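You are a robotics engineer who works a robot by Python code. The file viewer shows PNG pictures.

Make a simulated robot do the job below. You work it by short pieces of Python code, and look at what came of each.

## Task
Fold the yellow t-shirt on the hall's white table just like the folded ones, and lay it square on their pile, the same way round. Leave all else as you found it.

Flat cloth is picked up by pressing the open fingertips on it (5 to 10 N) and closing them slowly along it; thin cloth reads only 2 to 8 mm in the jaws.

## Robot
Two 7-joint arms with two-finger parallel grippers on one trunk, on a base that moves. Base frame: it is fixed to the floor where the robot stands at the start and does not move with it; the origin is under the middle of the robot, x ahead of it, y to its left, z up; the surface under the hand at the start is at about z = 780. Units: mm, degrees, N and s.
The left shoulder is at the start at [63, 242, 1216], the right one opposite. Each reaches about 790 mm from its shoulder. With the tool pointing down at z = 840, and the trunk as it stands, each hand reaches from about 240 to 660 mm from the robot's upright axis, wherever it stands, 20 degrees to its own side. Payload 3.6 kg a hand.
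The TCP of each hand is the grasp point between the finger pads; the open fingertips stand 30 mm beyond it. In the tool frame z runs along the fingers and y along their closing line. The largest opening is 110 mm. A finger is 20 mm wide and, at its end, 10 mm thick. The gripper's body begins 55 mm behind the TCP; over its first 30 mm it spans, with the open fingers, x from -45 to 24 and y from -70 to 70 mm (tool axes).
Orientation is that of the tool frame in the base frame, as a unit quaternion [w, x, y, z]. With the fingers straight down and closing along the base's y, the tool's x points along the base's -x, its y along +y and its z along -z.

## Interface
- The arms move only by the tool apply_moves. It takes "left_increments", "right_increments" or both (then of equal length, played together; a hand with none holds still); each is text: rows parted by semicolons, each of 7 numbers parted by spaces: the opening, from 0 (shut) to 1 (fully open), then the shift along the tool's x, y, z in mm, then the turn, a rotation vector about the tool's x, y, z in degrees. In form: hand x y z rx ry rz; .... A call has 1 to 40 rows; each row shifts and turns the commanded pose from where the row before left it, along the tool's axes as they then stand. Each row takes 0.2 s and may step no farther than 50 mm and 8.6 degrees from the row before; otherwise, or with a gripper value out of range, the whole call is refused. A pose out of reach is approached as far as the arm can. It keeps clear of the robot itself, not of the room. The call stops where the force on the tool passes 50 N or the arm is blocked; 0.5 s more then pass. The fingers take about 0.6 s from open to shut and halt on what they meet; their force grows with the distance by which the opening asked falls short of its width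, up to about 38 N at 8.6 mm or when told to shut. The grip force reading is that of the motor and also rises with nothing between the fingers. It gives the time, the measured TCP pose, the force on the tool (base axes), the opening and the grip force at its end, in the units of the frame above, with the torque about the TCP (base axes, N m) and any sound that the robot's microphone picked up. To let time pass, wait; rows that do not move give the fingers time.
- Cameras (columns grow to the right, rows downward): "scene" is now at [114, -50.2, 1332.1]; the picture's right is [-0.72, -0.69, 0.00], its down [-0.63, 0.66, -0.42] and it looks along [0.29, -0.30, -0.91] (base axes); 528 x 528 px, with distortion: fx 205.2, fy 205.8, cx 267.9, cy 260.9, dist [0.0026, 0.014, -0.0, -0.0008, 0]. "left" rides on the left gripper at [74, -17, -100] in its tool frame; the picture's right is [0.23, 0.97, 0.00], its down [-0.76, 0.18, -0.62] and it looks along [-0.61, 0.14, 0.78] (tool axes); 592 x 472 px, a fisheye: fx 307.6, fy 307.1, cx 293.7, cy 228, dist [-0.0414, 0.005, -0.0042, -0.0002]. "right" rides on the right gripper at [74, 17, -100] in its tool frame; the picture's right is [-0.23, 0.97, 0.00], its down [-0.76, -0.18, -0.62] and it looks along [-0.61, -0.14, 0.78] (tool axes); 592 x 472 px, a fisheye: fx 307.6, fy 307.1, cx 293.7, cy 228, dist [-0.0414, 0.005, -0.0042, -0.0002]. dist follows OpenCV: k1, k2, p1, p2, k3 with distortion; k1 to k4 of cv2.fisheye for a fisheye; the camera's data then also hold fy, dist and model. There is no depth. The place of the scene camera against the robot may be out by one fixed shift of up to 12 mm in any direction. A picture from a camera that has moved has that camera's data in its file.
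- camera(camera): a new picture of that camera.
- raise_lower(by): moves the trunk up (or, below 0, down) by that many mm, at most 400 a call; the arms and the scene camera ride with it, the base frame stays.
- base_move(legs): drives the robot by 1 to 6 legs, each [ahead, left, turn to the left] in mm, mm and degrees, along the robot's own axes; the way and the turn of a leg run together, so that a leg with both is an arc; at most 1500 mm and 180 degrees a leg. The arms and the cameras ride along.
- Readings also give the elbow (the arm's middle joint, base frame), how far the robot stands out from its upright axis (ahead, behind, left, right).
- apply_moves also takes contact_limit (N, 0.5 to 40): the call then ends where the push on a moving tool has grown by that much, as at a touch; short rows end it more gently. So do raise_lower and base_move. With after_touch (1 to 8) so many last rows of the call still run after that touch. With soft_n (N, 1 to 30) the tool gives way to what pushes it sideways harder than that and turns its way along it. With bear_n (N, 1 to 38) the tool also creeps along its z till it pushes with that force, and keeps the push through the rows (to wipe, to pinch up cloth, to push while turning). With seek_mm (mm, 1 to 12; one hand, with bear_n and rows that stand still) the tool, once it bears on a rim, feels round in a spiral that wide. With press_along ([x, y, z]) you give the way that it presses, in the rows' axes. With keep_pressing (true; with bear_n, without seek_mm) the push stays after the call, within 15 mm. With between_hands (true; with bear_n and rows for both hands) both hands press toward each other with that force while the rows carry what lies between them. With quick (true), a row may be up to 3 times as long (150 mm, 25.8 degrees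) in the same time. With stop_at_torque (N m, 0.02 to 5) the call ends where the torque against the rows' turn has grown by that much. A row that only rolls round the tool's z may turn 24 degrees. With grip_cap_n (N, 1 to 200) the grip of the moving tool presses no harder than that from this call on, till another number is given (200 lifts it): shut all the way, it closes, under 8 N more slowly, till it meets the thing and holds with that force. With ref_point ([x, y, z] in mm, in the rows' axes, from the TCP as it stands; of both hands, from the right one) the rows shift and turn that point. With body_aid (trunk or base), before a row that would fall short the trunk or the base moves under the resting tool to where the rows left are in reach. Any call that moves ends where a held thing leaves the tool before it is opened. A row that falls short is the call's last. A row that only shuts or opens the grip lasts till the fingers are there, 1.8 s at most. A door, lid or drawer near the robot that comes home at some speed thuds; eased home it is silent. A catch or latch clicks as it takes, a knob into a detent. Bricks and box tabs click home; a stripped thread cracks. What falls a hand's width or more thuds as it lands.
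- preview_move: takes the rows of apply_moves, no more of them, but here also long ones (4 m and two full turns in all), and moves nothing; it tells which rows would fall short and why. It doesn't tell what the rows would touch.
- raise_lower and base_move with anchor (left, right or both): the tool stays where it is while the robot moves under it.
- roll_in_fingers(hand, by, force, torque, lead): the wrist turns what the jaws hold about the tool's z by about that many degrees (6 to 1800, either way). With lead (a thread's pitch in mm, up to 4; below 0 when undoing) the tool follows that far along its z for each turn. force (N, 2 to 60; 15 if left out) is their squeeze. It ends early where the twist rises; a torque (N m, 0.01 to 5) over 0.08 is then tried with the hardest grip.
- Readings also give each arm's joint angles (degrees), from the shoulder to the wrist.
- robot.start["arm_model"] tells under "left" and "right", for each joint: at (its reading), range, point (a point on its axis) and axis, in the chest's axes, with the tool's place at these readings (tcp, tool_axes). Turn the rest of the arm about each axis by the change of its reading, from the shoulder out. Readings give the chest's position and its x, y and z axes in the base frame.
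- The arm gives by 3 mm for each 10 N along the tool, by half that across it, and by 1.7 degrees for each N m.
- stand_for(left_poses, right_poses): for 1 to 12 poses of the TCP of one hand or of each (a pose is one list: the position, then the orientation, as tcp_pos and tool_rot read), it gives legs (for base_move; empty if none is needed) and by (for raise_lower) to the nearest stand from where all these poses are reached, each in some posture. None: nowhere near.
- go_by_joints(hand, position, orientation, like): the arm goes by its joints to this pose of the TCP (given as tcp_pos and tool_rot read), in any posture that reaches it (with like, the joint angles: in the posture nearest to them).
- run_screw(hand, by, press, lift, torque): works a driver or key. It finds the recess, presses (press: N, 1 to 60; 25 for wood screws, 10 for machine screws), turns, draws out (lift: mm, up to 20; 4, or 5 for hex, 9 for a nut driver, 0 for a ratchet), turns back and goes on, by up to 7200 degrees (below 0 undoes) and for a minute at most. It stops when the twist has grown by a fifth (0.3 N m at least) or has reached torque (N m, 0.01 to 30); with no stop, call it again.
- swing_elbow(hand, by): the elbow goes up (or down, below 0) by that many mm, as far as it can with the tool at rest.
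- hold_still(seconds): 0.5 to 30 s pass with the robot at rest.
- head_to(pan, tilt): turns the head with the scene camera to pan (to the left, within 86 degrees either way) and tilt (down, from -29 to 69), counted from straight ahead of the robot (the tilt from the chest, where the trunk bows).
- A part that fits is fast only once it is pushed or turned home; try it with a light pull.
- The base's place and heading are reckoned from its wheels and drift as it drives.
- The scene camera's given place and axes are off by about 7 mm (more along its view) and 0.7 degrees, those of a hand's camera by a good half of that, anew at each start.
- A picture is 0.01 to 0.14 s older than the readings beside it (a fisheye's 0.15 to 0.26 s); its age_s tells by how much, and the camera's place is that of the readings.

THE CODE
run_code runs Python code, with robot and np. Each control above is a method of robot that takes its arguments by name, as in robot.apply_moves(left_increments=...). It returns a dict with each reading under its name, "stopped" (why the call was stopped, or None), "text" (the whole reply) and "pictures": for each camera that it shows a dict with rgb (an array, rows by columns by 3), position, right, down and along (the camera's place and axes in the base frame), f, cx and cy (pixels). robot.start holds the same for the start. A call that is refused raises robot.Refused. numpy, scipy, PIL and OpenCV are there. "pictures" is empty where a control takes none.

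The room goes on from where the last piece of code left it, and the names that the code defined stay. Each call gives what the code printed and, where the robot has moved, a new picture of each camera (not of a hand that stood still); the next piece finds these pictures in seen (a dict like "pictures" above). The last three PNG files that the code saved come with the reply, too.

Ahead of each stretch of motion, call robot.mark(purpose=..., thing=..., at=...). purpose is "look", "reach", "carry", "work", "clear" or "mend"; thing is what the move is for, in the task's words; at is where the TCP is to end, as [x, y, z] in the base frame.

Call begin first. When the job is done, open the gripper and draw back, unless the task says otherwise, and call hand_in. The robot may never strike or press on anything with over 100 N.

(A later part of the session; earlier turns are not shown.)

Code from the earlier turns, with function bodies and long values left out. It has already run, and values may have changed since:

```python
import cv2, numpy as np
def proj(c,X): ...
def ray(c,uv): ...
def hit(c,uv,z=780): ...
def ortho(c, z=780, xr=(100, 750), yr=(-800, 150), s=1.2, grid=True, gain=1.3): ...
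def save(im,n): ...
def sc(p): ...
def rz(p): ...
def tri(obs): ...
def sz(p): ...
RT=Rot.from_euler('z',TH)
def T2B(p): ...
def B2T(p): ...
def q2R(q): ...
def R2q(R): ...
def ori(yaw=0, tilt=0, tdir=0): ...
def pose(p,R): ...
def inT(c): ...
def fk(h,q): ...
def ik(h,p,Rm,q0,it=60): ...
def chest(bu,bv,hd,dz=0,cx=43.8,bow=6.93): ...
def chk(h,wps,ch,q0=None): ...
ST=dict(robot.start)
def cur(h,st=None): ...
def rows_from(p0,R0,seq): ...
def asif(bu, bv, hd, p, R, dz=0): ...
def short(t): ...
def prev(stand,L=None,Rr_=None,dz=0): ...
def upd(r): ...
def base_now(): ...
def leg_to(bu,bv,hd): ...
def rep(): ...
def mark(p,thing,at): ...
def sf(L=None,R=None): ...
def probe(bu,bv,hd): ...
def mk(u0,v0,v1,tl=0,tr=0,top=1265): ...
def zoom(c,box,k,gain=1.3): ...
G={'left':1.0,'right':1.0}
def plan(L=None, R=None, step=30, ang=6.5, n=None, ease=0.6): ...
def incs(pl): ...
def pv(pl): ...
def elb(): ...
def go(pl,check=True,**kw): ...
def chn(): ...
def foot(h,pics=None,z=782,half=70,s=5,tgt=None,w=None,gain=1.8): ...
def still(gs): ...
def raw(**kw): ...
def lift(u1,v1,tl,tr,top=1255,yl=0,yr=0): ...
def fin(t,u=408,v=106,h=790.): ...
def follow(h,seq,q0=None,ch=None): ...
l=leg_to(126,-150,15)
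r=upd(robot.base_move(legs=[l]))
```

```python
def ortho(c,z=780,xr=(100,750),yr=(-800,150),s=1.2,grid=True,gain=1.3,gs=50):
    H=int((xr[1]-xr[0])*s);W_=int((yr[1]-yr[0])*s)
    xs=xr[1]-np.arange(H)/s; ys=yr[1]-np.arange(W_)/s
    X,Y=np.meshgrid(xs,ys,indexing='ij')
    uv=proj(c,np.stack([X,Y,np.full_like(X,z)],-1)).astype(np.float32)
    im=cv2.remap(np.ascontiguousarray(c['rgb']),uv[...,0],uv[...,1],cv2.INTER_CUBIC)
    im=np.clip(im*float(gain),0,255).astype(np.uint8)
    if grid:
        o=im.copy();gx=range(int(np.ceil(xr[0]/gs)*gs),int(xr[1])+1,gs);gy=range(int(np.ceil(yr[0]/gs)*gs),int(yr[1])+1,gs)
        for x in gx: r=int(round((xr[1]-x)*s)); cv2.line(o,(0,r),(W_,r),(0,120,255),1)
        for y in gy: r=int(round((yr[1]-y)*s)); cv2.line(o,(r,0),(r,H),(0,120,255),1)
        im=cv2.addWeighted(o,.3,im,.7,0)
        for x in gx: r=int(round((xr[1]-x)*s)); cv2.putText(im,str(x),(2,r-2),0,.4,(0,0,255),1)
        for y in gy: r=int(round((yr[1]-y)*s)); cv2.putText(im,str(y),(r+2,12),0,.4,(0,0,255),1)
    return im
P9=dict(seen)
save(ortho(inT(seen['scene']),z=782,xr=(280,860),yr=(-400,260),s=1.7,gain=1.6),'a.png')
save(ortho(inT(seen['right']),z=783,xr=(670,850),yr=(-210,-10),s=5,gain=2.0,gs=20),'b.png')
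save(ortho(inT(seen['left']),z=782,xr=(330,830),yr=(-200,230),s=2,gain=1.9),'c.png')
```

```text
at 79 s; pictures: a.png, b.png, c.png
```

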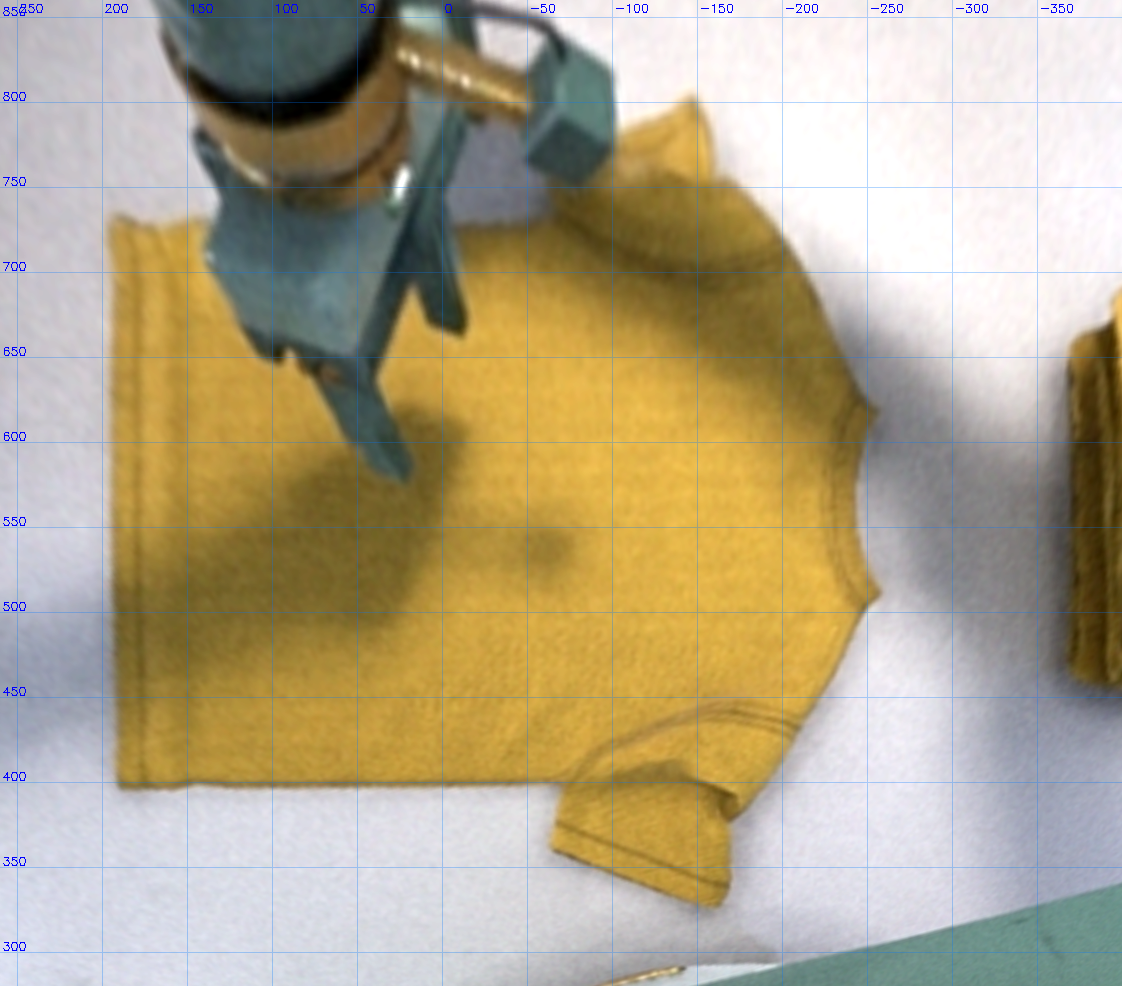

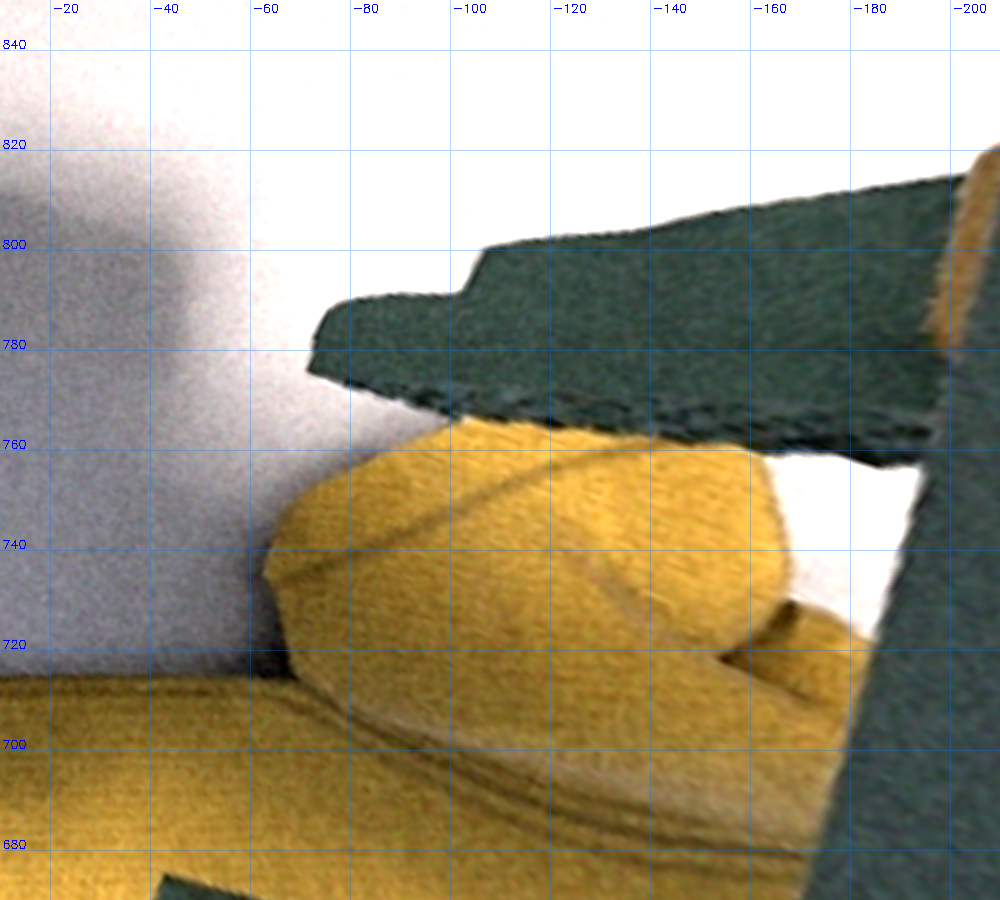

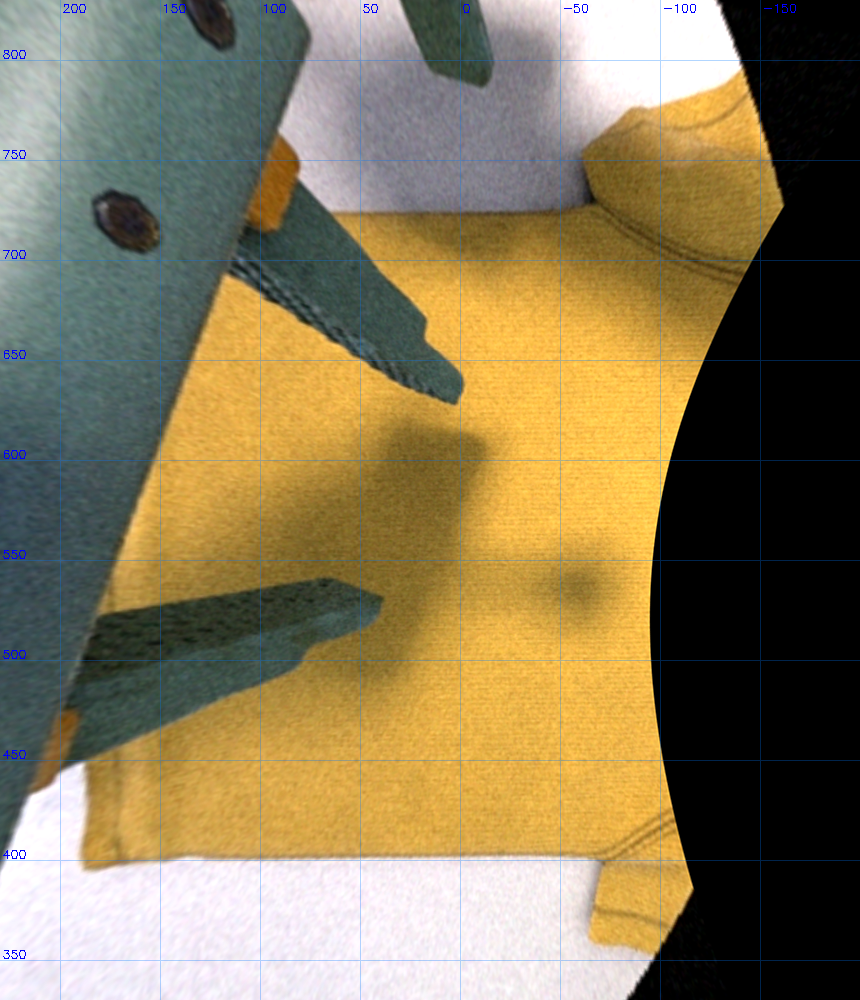

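```python
mark('reach','far sleeve and far hem corner of the yellow t-shirt',[765,-135,810])
pl=plan([([625,105,872],ori(82),.4),([704,170,832],ori(90),.28)],[([757,-100,872],ori(-85),.4),([764,-135,845],ori(-72),.28)],step=30)
E,q=follow('left',pl['left']);print(E[:,1].round())
r=go(pl)
def now(): return {h:robot.camera(camera=h)['pictures'][h] for h in('left','right')}
def foot(h,pics=None,z=782,half=60,s=5,tgt=None,w=None,gain=1.9,R=None):
    c=inT(pics[h]);p,R0=cur(h);M=(RT.inv()*(R or R0)).as_matrix()
    xr=(round(p[0])-half,round(p[0])+half);yr=(round(p[1])-half,round(p[1])+half)
    im=ortho(c,z,xr,yr,s,gain=gain,gs=20);w=w or ST[h+'_grip_width']
    if tgt is not None: p=np.array(list(tgt[:2])+[0],float)
    for sg in(-1,1):
        q=[p+M[:,0]*a+M[:,1]*sg*b for a,b in((-10,w/2),(10,w/2),(10,w/2+10),(-10,w/2+10))]
        cv2.polylines(im,[np.int32([[(yr[1]-x[1])*s,(xr[1]-x[0])*s] for x in q])],True,(255,0,0),1)
    return im
N=now();save(np.hstack([foot('left',N),foot('right',N)]),'a.png')
```

```text
[257. 269. 281. 290. 294. 294. 289. 279. 267. 257.]
10 rows: every row is in reach
["left joints allow a turn about the tool's z of: [80.0, -280.0]", "right joints allow a turn about the tool's z of: [270.0, -90.0]", 'stops so far: 1']
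left [704.6 170.  831.9] z [ 0.  0. -1.] y [-1.  0. -0.] F [0.0, 0.1, -0.4] w 32.0 ff 0.0 [98.1, 19.5, -101.2, 57.8, -114.2, 91.9, -93.5]
right [ 763.7 -134.5  844.9] z [ 0.  0. -1.] y [0.95 0.3  0.  ] F [0.0, 0.2, 0.1] w 30.4 ff 0.0 [100.9, 19.6, -103.4, 64.9, -112.4, 91.3, -75.6]
base [ 125.  -152.1   14.4] chest [ 203. -132. 1118.] stopped None t 82.2
elbows [ 435.  257. 1085.] [ 594. -362. 1099.]
at 82 s; pictures: scene, right, left, a.png
```

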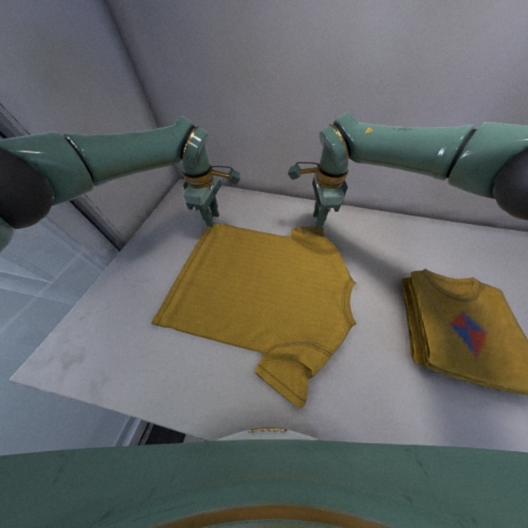

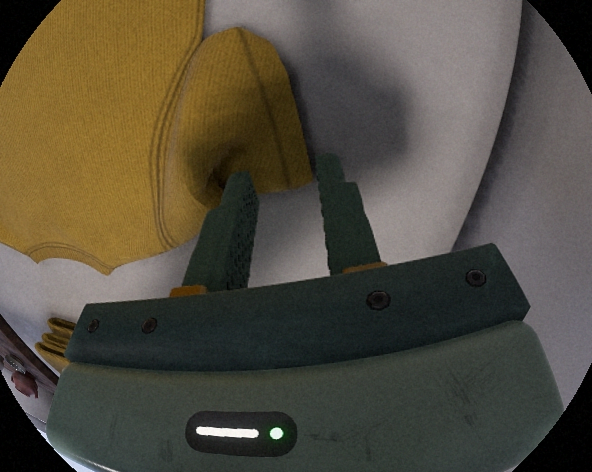

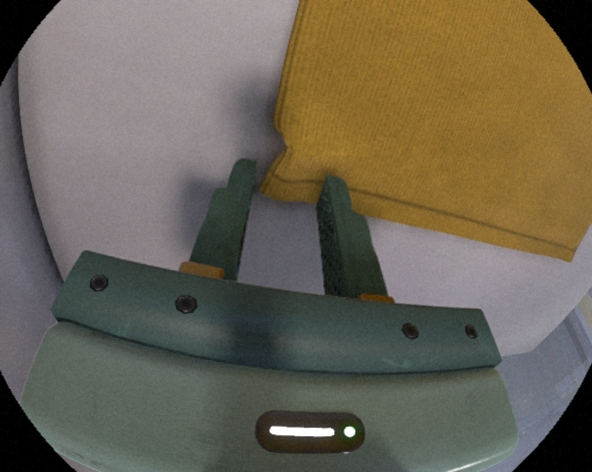

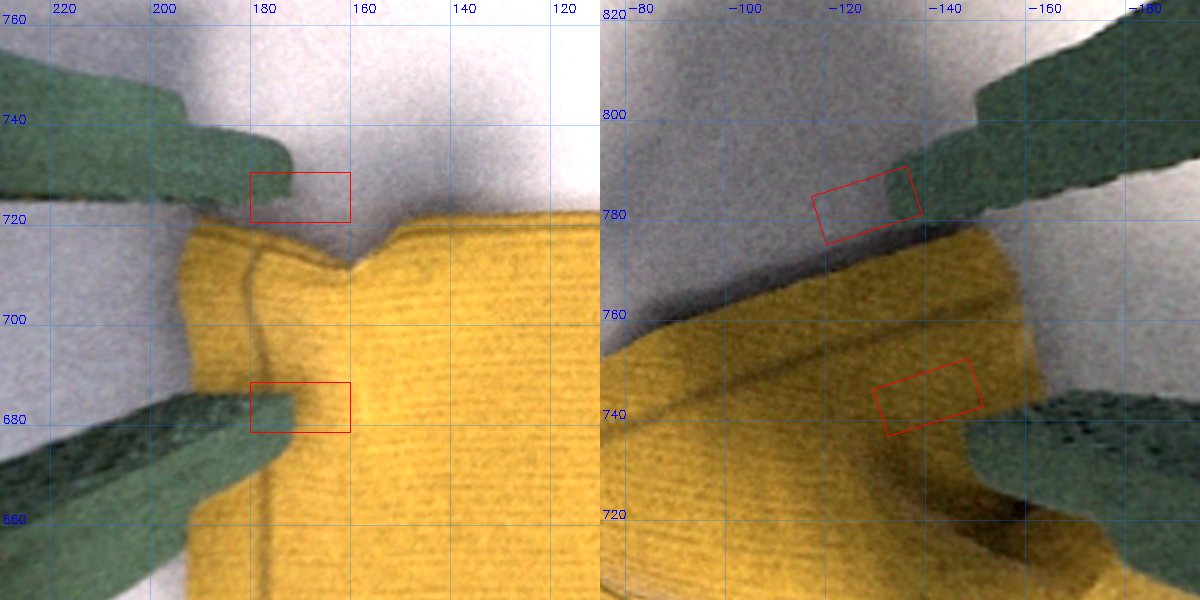

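```python
def pinch(hands,inward,press=7,n0=6,dw=4.0,shift=1.0):
    kw={};n=max(int(np.ceil((ST[h+'_grip_width']-12)/dw)) for h in hands)
    for h in hands:
        p,R=cur(h);w0=G[h]*110;yT=RT.inv().apply(R.apply([0,1,0]));sg=np.sign(yT@np.array(inward[h],float))*shift
        rows=['%.3f 0 0 0 0 0 0'%G[h]]*n0;ws=np.linspace(w0,12,n+1)
        for i in range(n): rows.append('%.3f 0 %.2f 0 0 0 0'%(ws[i+1]/110,sg*(ws[i]-ws[i+1])/2))
        rows+=['0 0 %.2f 0 0 0 0'%(sg*2),'0 0 %.2f 0 0 0 0'%(sg*2),'0 0 0 0 0 0 0','0 0 0 0 0 0 0']
        kw[h+'_increments']='; '.join(rows);G[h]=0
    return raw(bear_n=press,**kw)
r=go(plan([([697,172,814],ori(90),.28)],[([753,-137.5,815],ori(-72),.28)],step=12))
mark('work','pinch the far sleeve and far hem corner',[741,-141,810])
r=pinch(['left','right'],{'left':[-1,0,0],'right':[-1,0,0]})
```

```text
4 rows: every row is in reach
["left joints allow a turn about the tool's z of: [80.0, -280.0]", "right joints allow a turn about the tool's z of: [260.0, -100.0]", 'stops so far: 1']
left [696.4 171.6 813.9] z [ 0.  0. -1.] y [-1.  0. -0.] F [0.2, 0.3, -0.7] w 30.8 ff 0.1 [96.2, 20.8, -101.3, 59.8, -114.9, 89.8, -91.5]
right [ 752.8 -137.4  814.6] z [ 0.   -0.01 -1.  ] y [0.95 0.31 0.  ] F [0.0, 0.1, 0.1] w 30.4 ff 0.1 [98.0, 20.2, -104.1, 66.9, -113.9, 88.2, -72.9]
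base [ 125.  -152.1   14.4] chest [ 203. -132. 1118.] stopped None t 83.6
elbows [ 430.  262. 1076.] [ 593. -365. 1084.]
['stops so far: 1']
left [683.7 171.5 809.2] z [-0. -0. -1.] y [-1.  0.  0.] F [2.0, -1.0, 6.9] w 4.3 ff 11.7 [95.9, 23.1, -101.4, 64.2, -115.5, 89.0, -89.1]
right [ 740.4 -141.2  810.6] z [ 0.01 -0.   -1.  ] y [0.95 0.31 0.  ] F [1.3, 0.3, 5.0] w 3.5 ff 9.9 [97.7, 22.2, -104.2, 71.5, -114.9, 87.3, -69.6]
base [ 125.  -152.1   14.4] chest [ 202. -132. 1118.] stopped None t 86.8
at 87 s; pictures: scene, right, left
```

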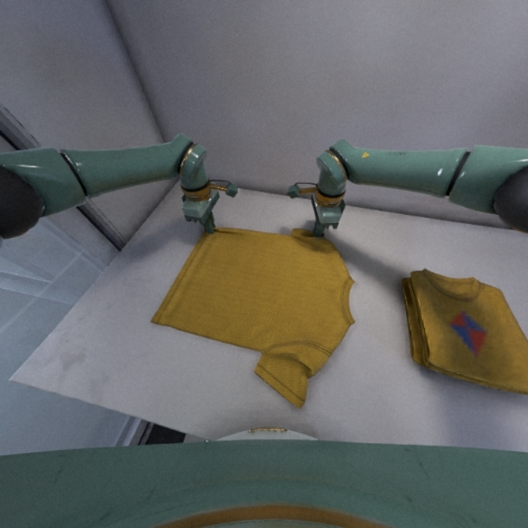

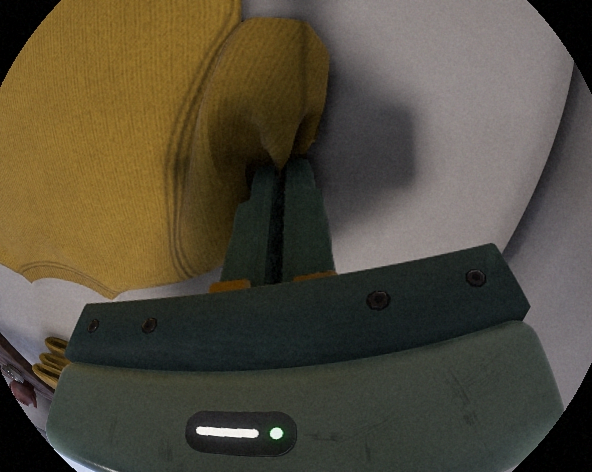

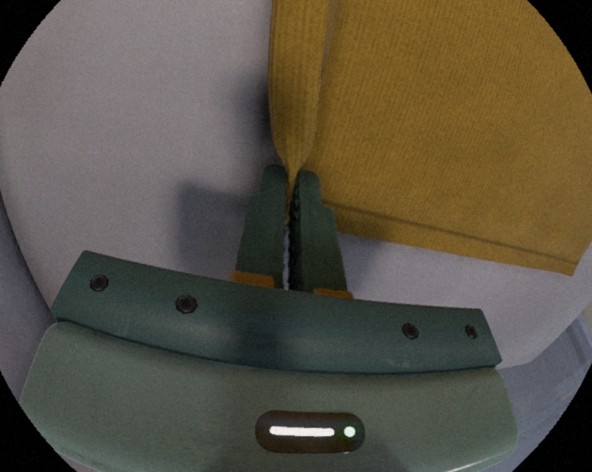

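```python
mark('work','fold the far side of the yellow t-shirt in',[522,-157,822])
L=[([683,172,824],ori(90),0),([671,172,843],ori(90),0),([651,172,850],ori(90),0),([635,172,841],ori(90),0),([627,172,824],ori(90),0)]
R=[([764,-153,845],ori(-70),0),([726,-157,905],ori(-80),0),([642,-157,935],ori(-92),0),([560,-157,898],ori(-106),0),([523,-157,828],ori(-115),0)]
pl=plan(L,R,step=18,ease=.4)
r=go(pl)
N=now();c=robot.camera(camera='scene')['pictures']['scene']
save(ortho(inT(c),z=785,xr=(280,760),yr=(-330,260),s=2,gain=1.6),'a.png')
```

```text
24 rows: every row is in reach
["left joints allow a turn about the tool's z of: [100.0, -270.0]", "right joints allow a turn about the tool's z of: [180.0, -200.0]", 'stops so far: 1']
left [625.9 171.7 819.8] z [-0.   -0.01 -1.  ] y [-1.  0.  0.] F [-0.2, -0.9, 0.5] w 4.3 ff 12.1 [97.9, 33.8, -102.2, 85.3, -118.5, 89.2, -78.5]
right [ 522.1 -158.   826.5] z [-0.01 -0.   -1.  ] y [ 0.91 -0.42 -0.01] F [0.7, 0.9, 0.5] w 3.1 ff 9.1 [94.9, 33.1, -102.0, 124.6, -133.4, 96.5, 13.5]
base [ 125.  -152.1   14.4] chest [ 203. -132. 1118.] stopped None t 92.1
elbows [ 389.  320. 1086.] [ 582. -435. 1072.]
at 92 s; pictures: scene, right, left, a.png
```

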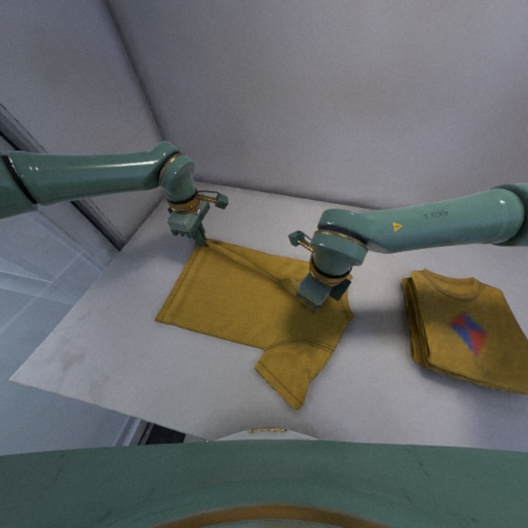

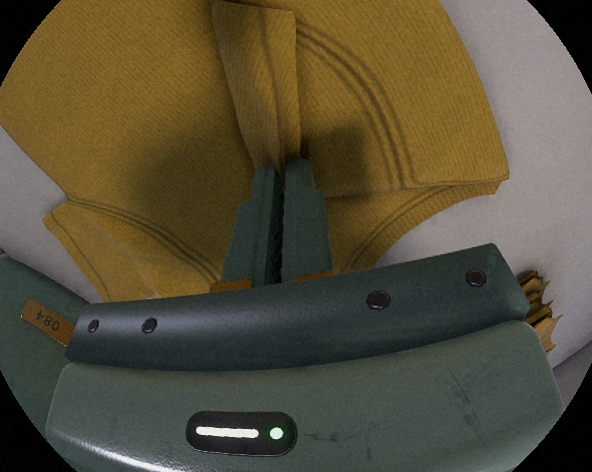

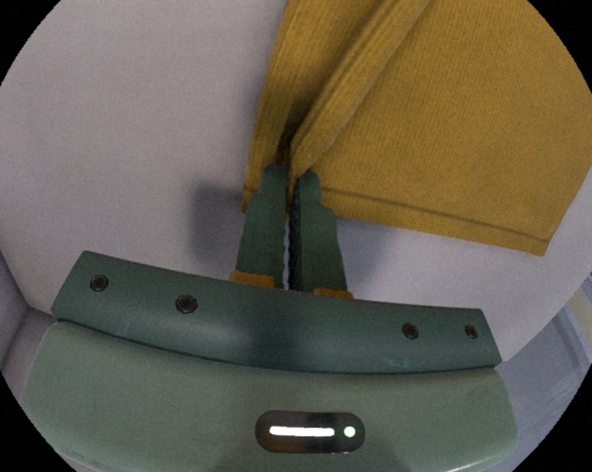

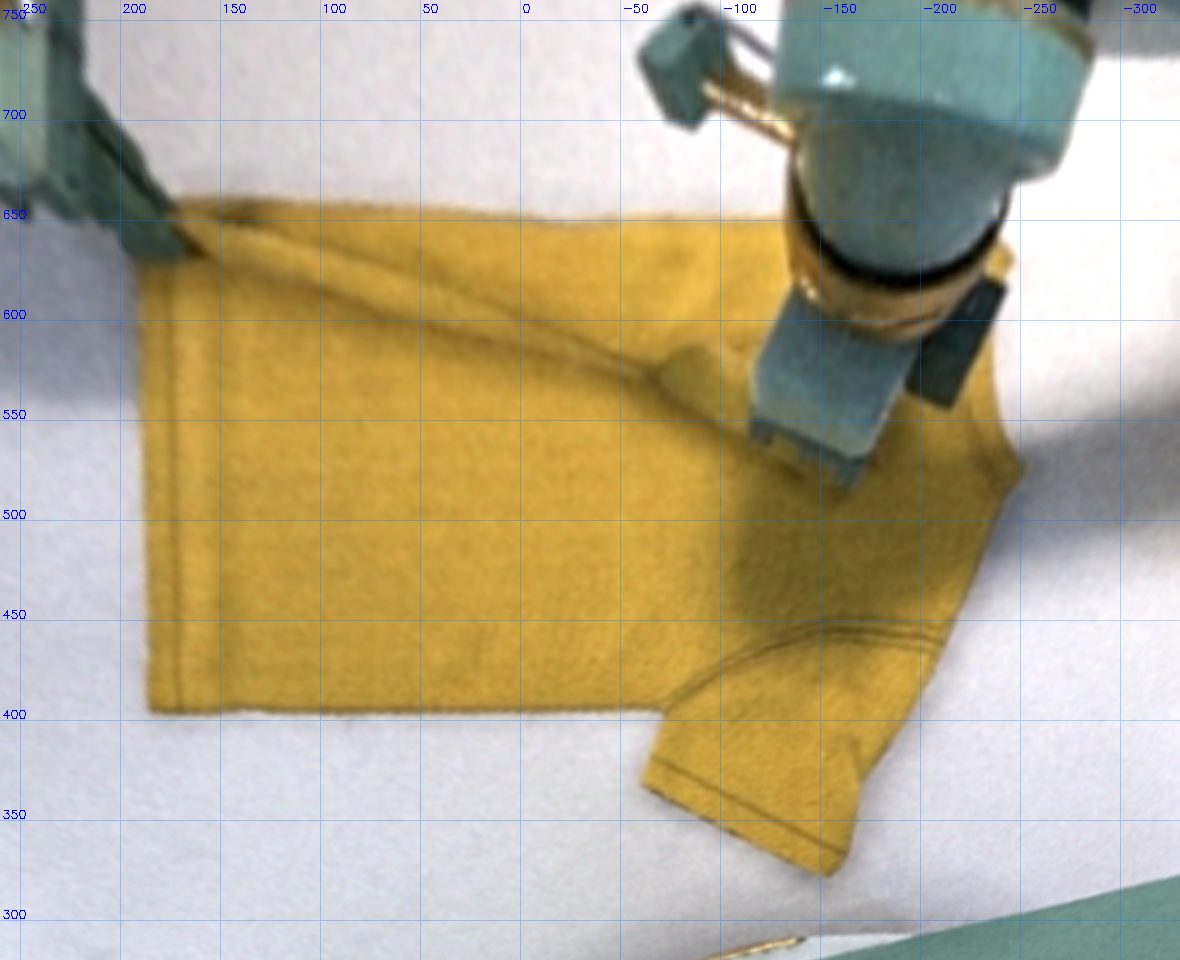

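```python
save(ortho(inT(N['right']),z=786,xr=(380,720),yr=(-300,30),s=3,gain=2.0,gs=20),'a.png')
save(ortho(inT(N['left']),z=785,xr=(380,720),yr=(-30,230),s=3,gain=2.0,gs=20),'b.png')
save(ortho(inT(P9['scene']),z=782,xr=(380,720),yr=(-300,30),s=3,gain=1.6,gs=20),'c.png')
```

```text
at 92 s; pictures: a.png, b.png, c.png
```

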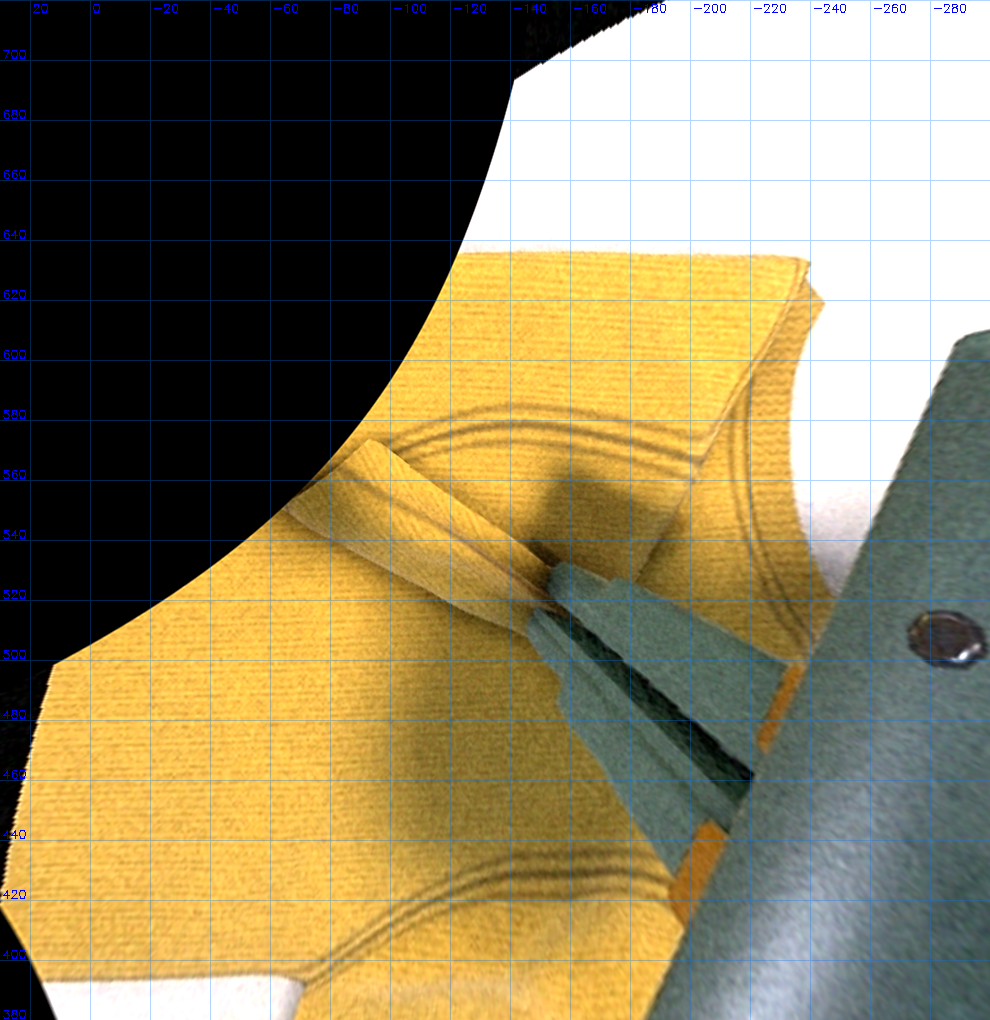

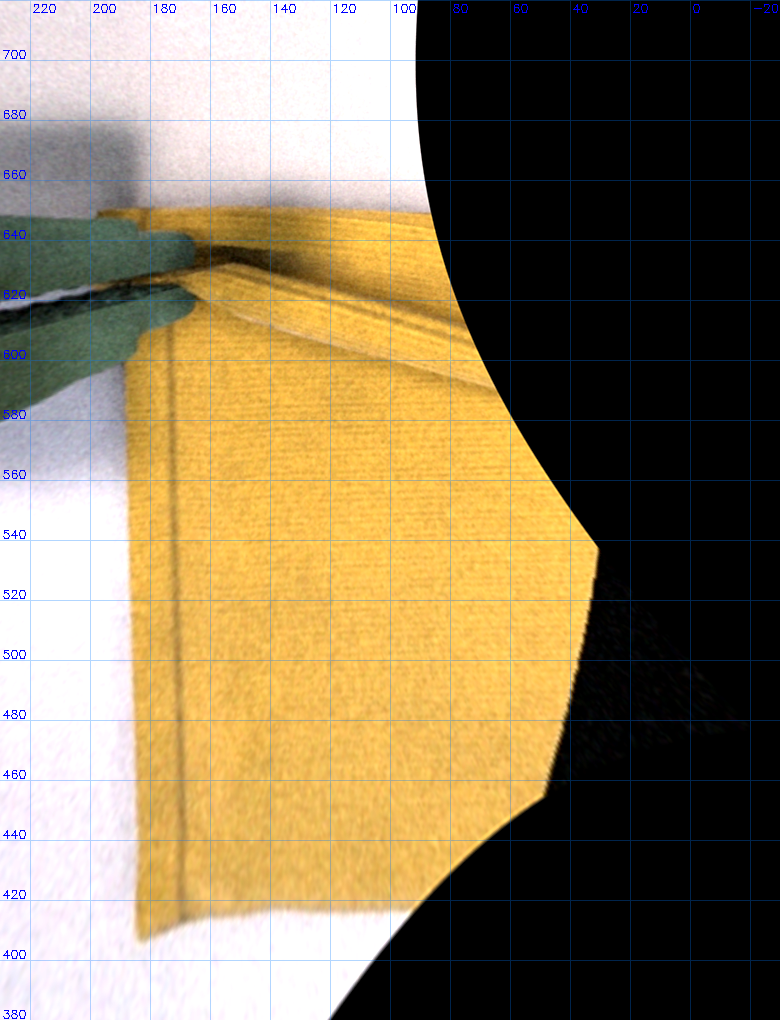

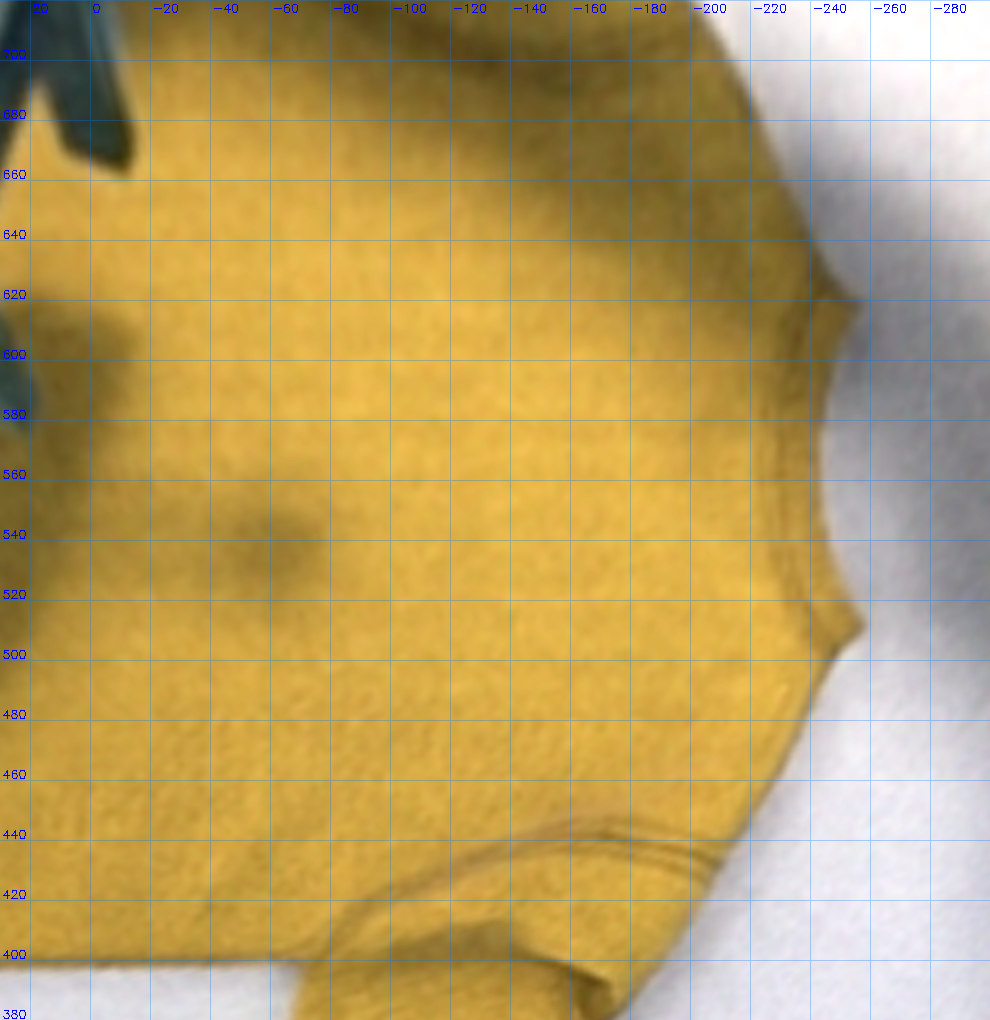

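```python
mark('mend','far side fold of the yellow t-shirt',[564,-157,826])
R=[([560,-157,885],ori(-108),0),([625,-157,912],ori(-98),0),([668,-157,900],ori(-95),0),([615,-157,884],ori(-104),0),([565,-157,828],ori(-115),0)]
L=[([630,172,828],ori(90),0),([642,172,838],ori(90),0),([650,172,838],ori(90),0),([636,172,832],ori(90),0),([625,172,821],ori(90),0)]
r=go(plan(L,R,step=18,ease=.4))
N=now();c=robot.camera(camera='scene')['pictures']['scene']
save(ortho(inT(c),z=785,xr=(280,760),yr=(-330,260),s=2,gain=1.6),'a.png')
save(ortho(inT(N['right']),z=786,xr=(380,720),yr=(-300,30),s=3,gain=2.0,gs=20),'b.png')
```

```text
20 rows: every row is in reach
["left joints allow a turn about the tool's z of: [100.0, -270.0]", "right joints allow a turn about the tool's z of: [190.0, -190.0]", 'stops so far: 1']
left [625.5 172.4 821.5] z [ 0.  0. -1.] y [-1.   -0.01 -0.  ] F [0.0, -0.1, -0.4] w 4.3 ff 11.8 [98.3, 34.0, -102.5, 85.9, -119.0, 89.2, -77.5]
right [ 565.8 -156.6  827.6] z [-0. -0. -1.] y [ 0.91 -0.42 -0.  ] F [0.5, 0.5, 0.4] w 3.1 ff 9.1 [96.2, 33.8, -101.6, 117.0, -130.0, 94.7, 5.3]
base [ 125.  -152.1   14.4] chest [ 203. -132. 1118.] stopped None t 96.6
elbows [ 388.  321. 1088.] [ 582. -439. 1079.]
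at 97 s; pictures: scene, right, a.png, b.png
```

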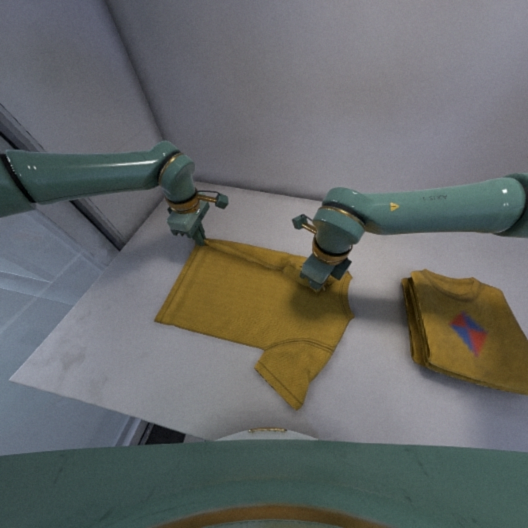

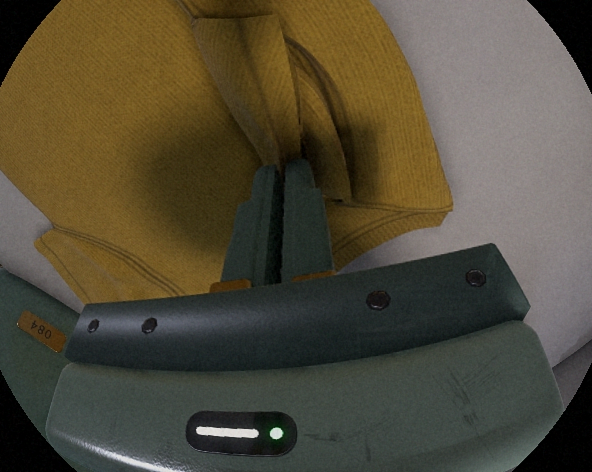

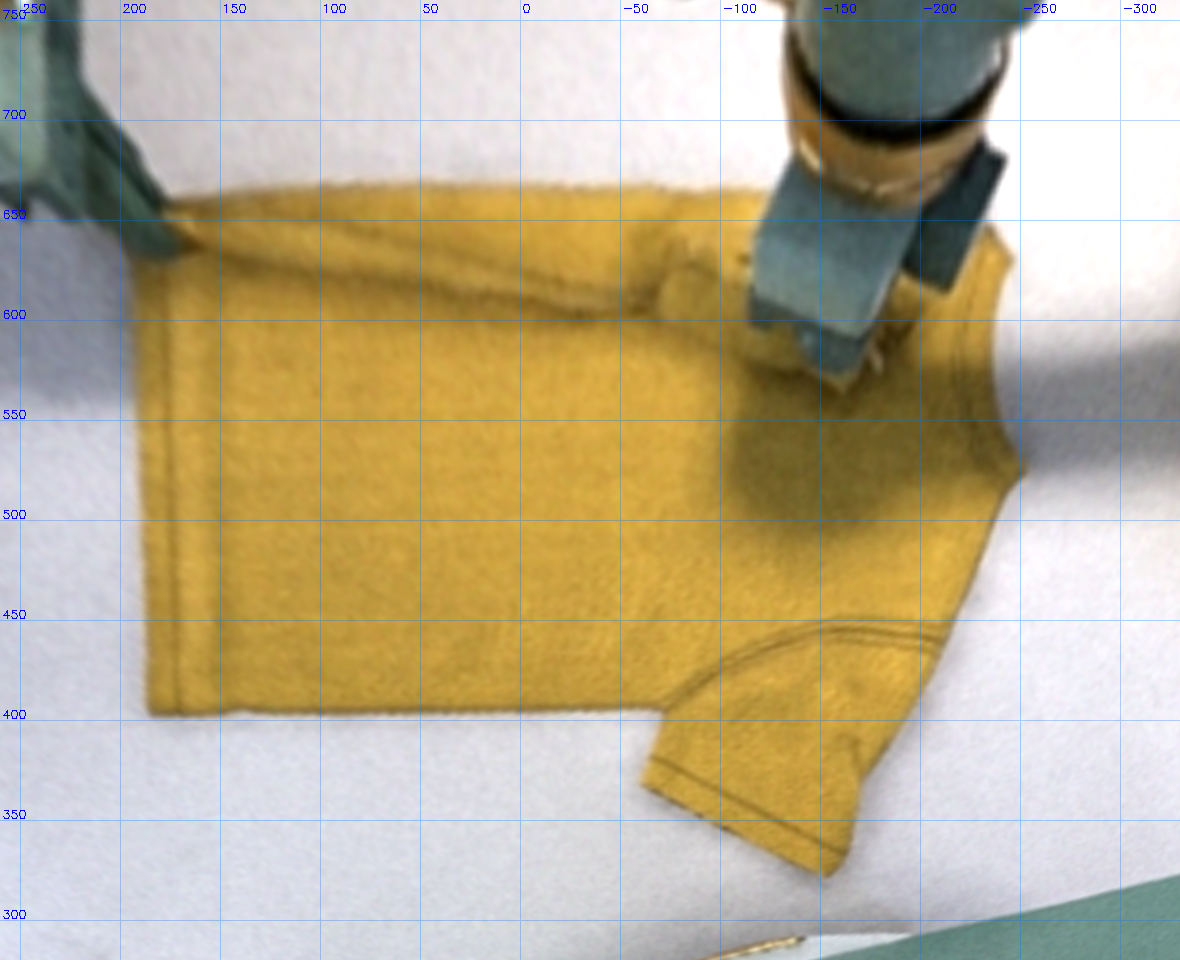

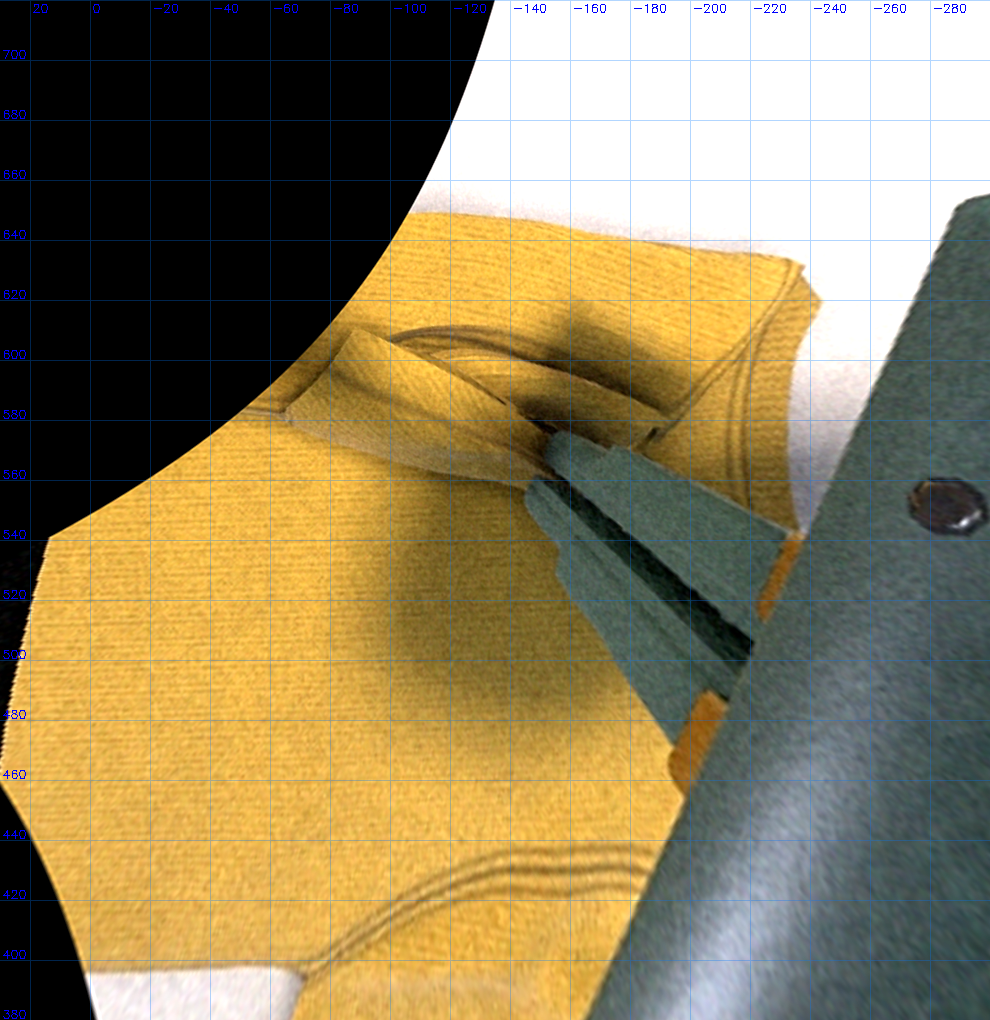

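```python
R=[([640,-157,892],ori(-98),0),([710,-157,880],ori(-82),0),([741,-157,842],ori(-72),0),([700,-158,868],ori(-82),0),([640,-158,874],ori(-97),0),([592,-158,858],ori(-108),0),([560,-158,827],ori(-115),0)]
L=[([642,172,838],ori(90),0),([660,172,838],ori(90),0),([672,172,830],ori(90),0),([660,172,836],ori(90),0),([645,172,837],ori(90),0),([633,172,831],ori(90),0),([624,172,821],ori(90),0)]
r=go(plan(L,R,step=18,ease=.3))
N=now();c=robot.camera(camera='scene')['pictures']['scene']
save(ortho(inT(c),z=785,xr=(280,760),yr=(-330,260),s=2,gain=1.6),'a.png')
save(ortho(inT(N['right']),z=786,xr=(380,720),yr=(-300,30),s=3,gain=2.0,gs=20),'b.png')
```

```text
26 rows: every row is in reach
["left joints allow a turn about the tool's z of: [100.0, -270.0]", "right joints allow a turn about the tool's z of: [190.0, -190.0]", 'stops so far: 1']
left [623.7 172.4 820.7] z [ 0.  0. -1.] y [-1.  0. -0.] F [0.2, -0.5, -0.3] w 4.3 ff 11.7 [98.4, 34.2, -102.9, 86.5, -118.9, 89.0, -77.6]
right [ 560.1 -158.   826.5] z [ 0.  0. -1.] y [ 0.91 -0.42  0.  ] F [-0.2, 0.6, 0.3] w 3.1 ff 8.8 [96.0, 34.2, -101.9, 118.5, -130.8, 94.4, 7.1]
base [ 125.  -152.1   14.4] chest [ 203. -132. 1118.] stopped None t 102.2
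elbows [ 388.  322. 1089.] [ 582. -441. 1078.]
at 102 s; pictures: scene, right, a.png, b.png
```

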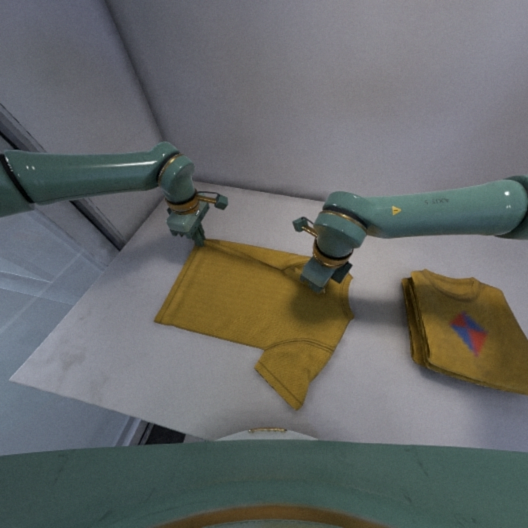

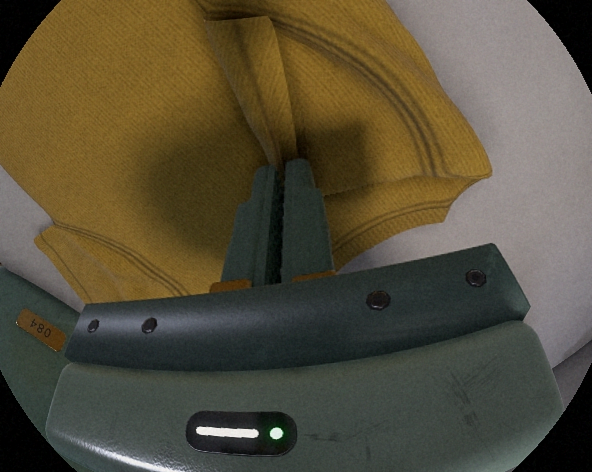

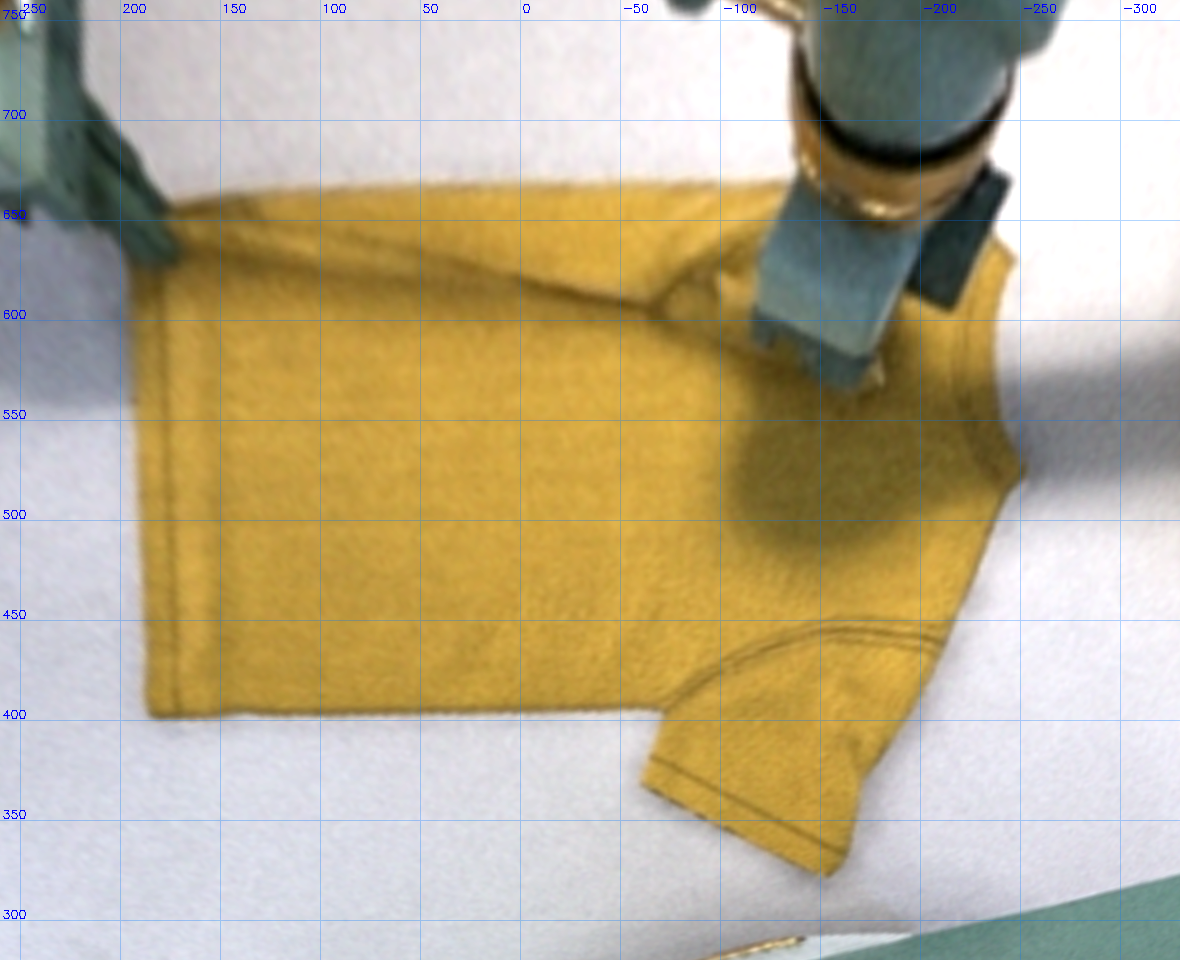

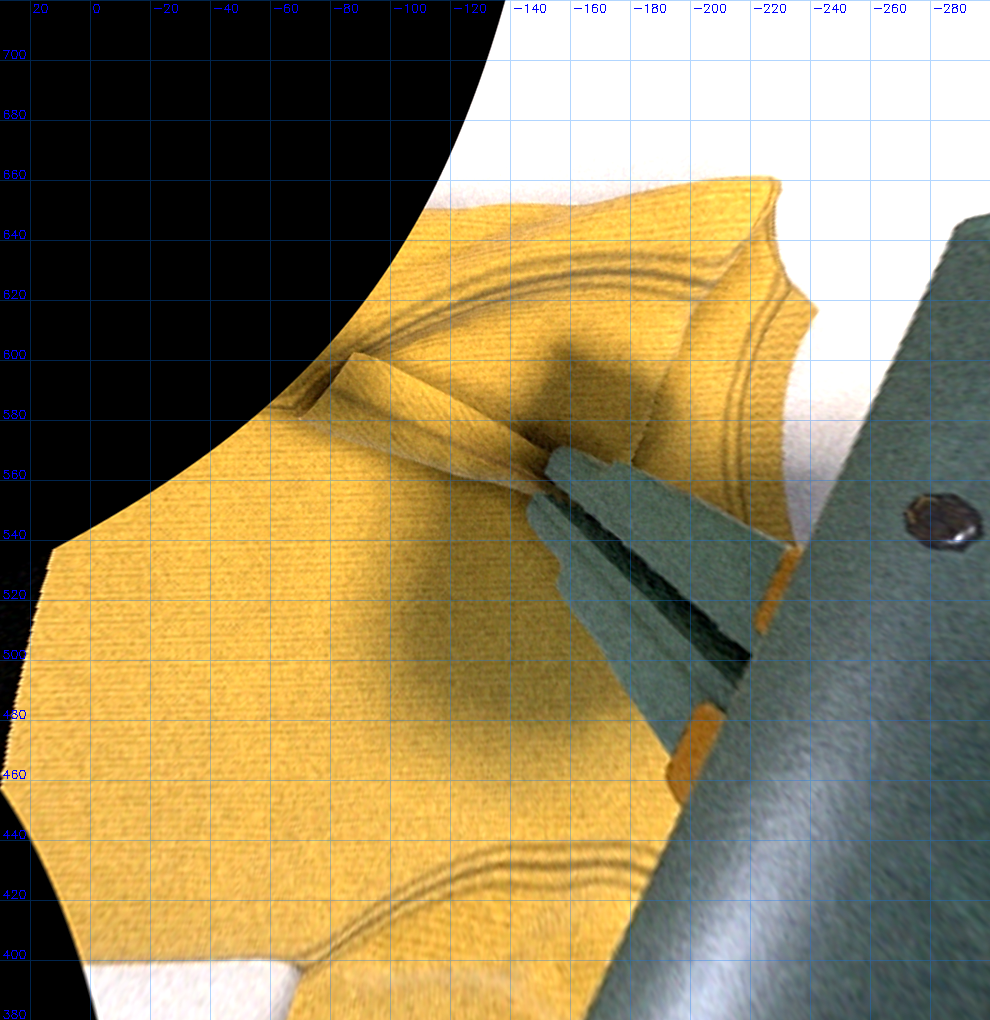

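```python
mark('clear','far side of the yellow t-shirt',[540,-150,830])
pL,RL=cur('left');pR,RR=cur('right')
pl={'left':[(.15,pL+[-1,0,0],RL),(.28,pL+[-3,0,0],RL),(.28,pL+[-5,0,0],RL)],'right':[(.15,pR+[-1,0,-1],RR),(.28,pR+[-3,1,-2],RR),(.28,pR+[-5,2,-3],RR)]}
r=go(pl)
N=now();save(np.hstack([zoom(N['left'],(170,0,450,300),2.4,2.0),zoom(N['right'],(150,0,430,300),2.4,2.2)]),'a.png')
```

```text
3 rows: every row is in reach
["left joints allow a turn about the tool's z of: [100.0, -270.0]", "right joints allow a turn about the tool's z of: [190.0, -200.0]", 'stops so far: 1']
left [618.9 172.3 820.3] z [ 0.  0. -1.] y [-1.  0. -0.] F [0.2, -0.1, -0.3] w 31.2 ff 0.0 [98.4, 34.9, -103.0, 87.8, -119.1, 88.9, -76.9]
right [ 555.  -156.2  824.1] z [ 0.  0. -1.] y [ 0.91 -0.42 -0.  ] F [0.2, 0.2, 0.5] w 31.2 ff 0.0 [95.6, 33.7, -102.0, 119.0, -131.4, 94.4, 8.1]
base [ 125.  -152.1   14.4] chest [ 203. -132. 1118.] stopped None t 103.3
elbows [ 384.  324. 1089.] [ 582. -438. 1076.]
at 103 s; pictures: scene, right, left, a.png
```

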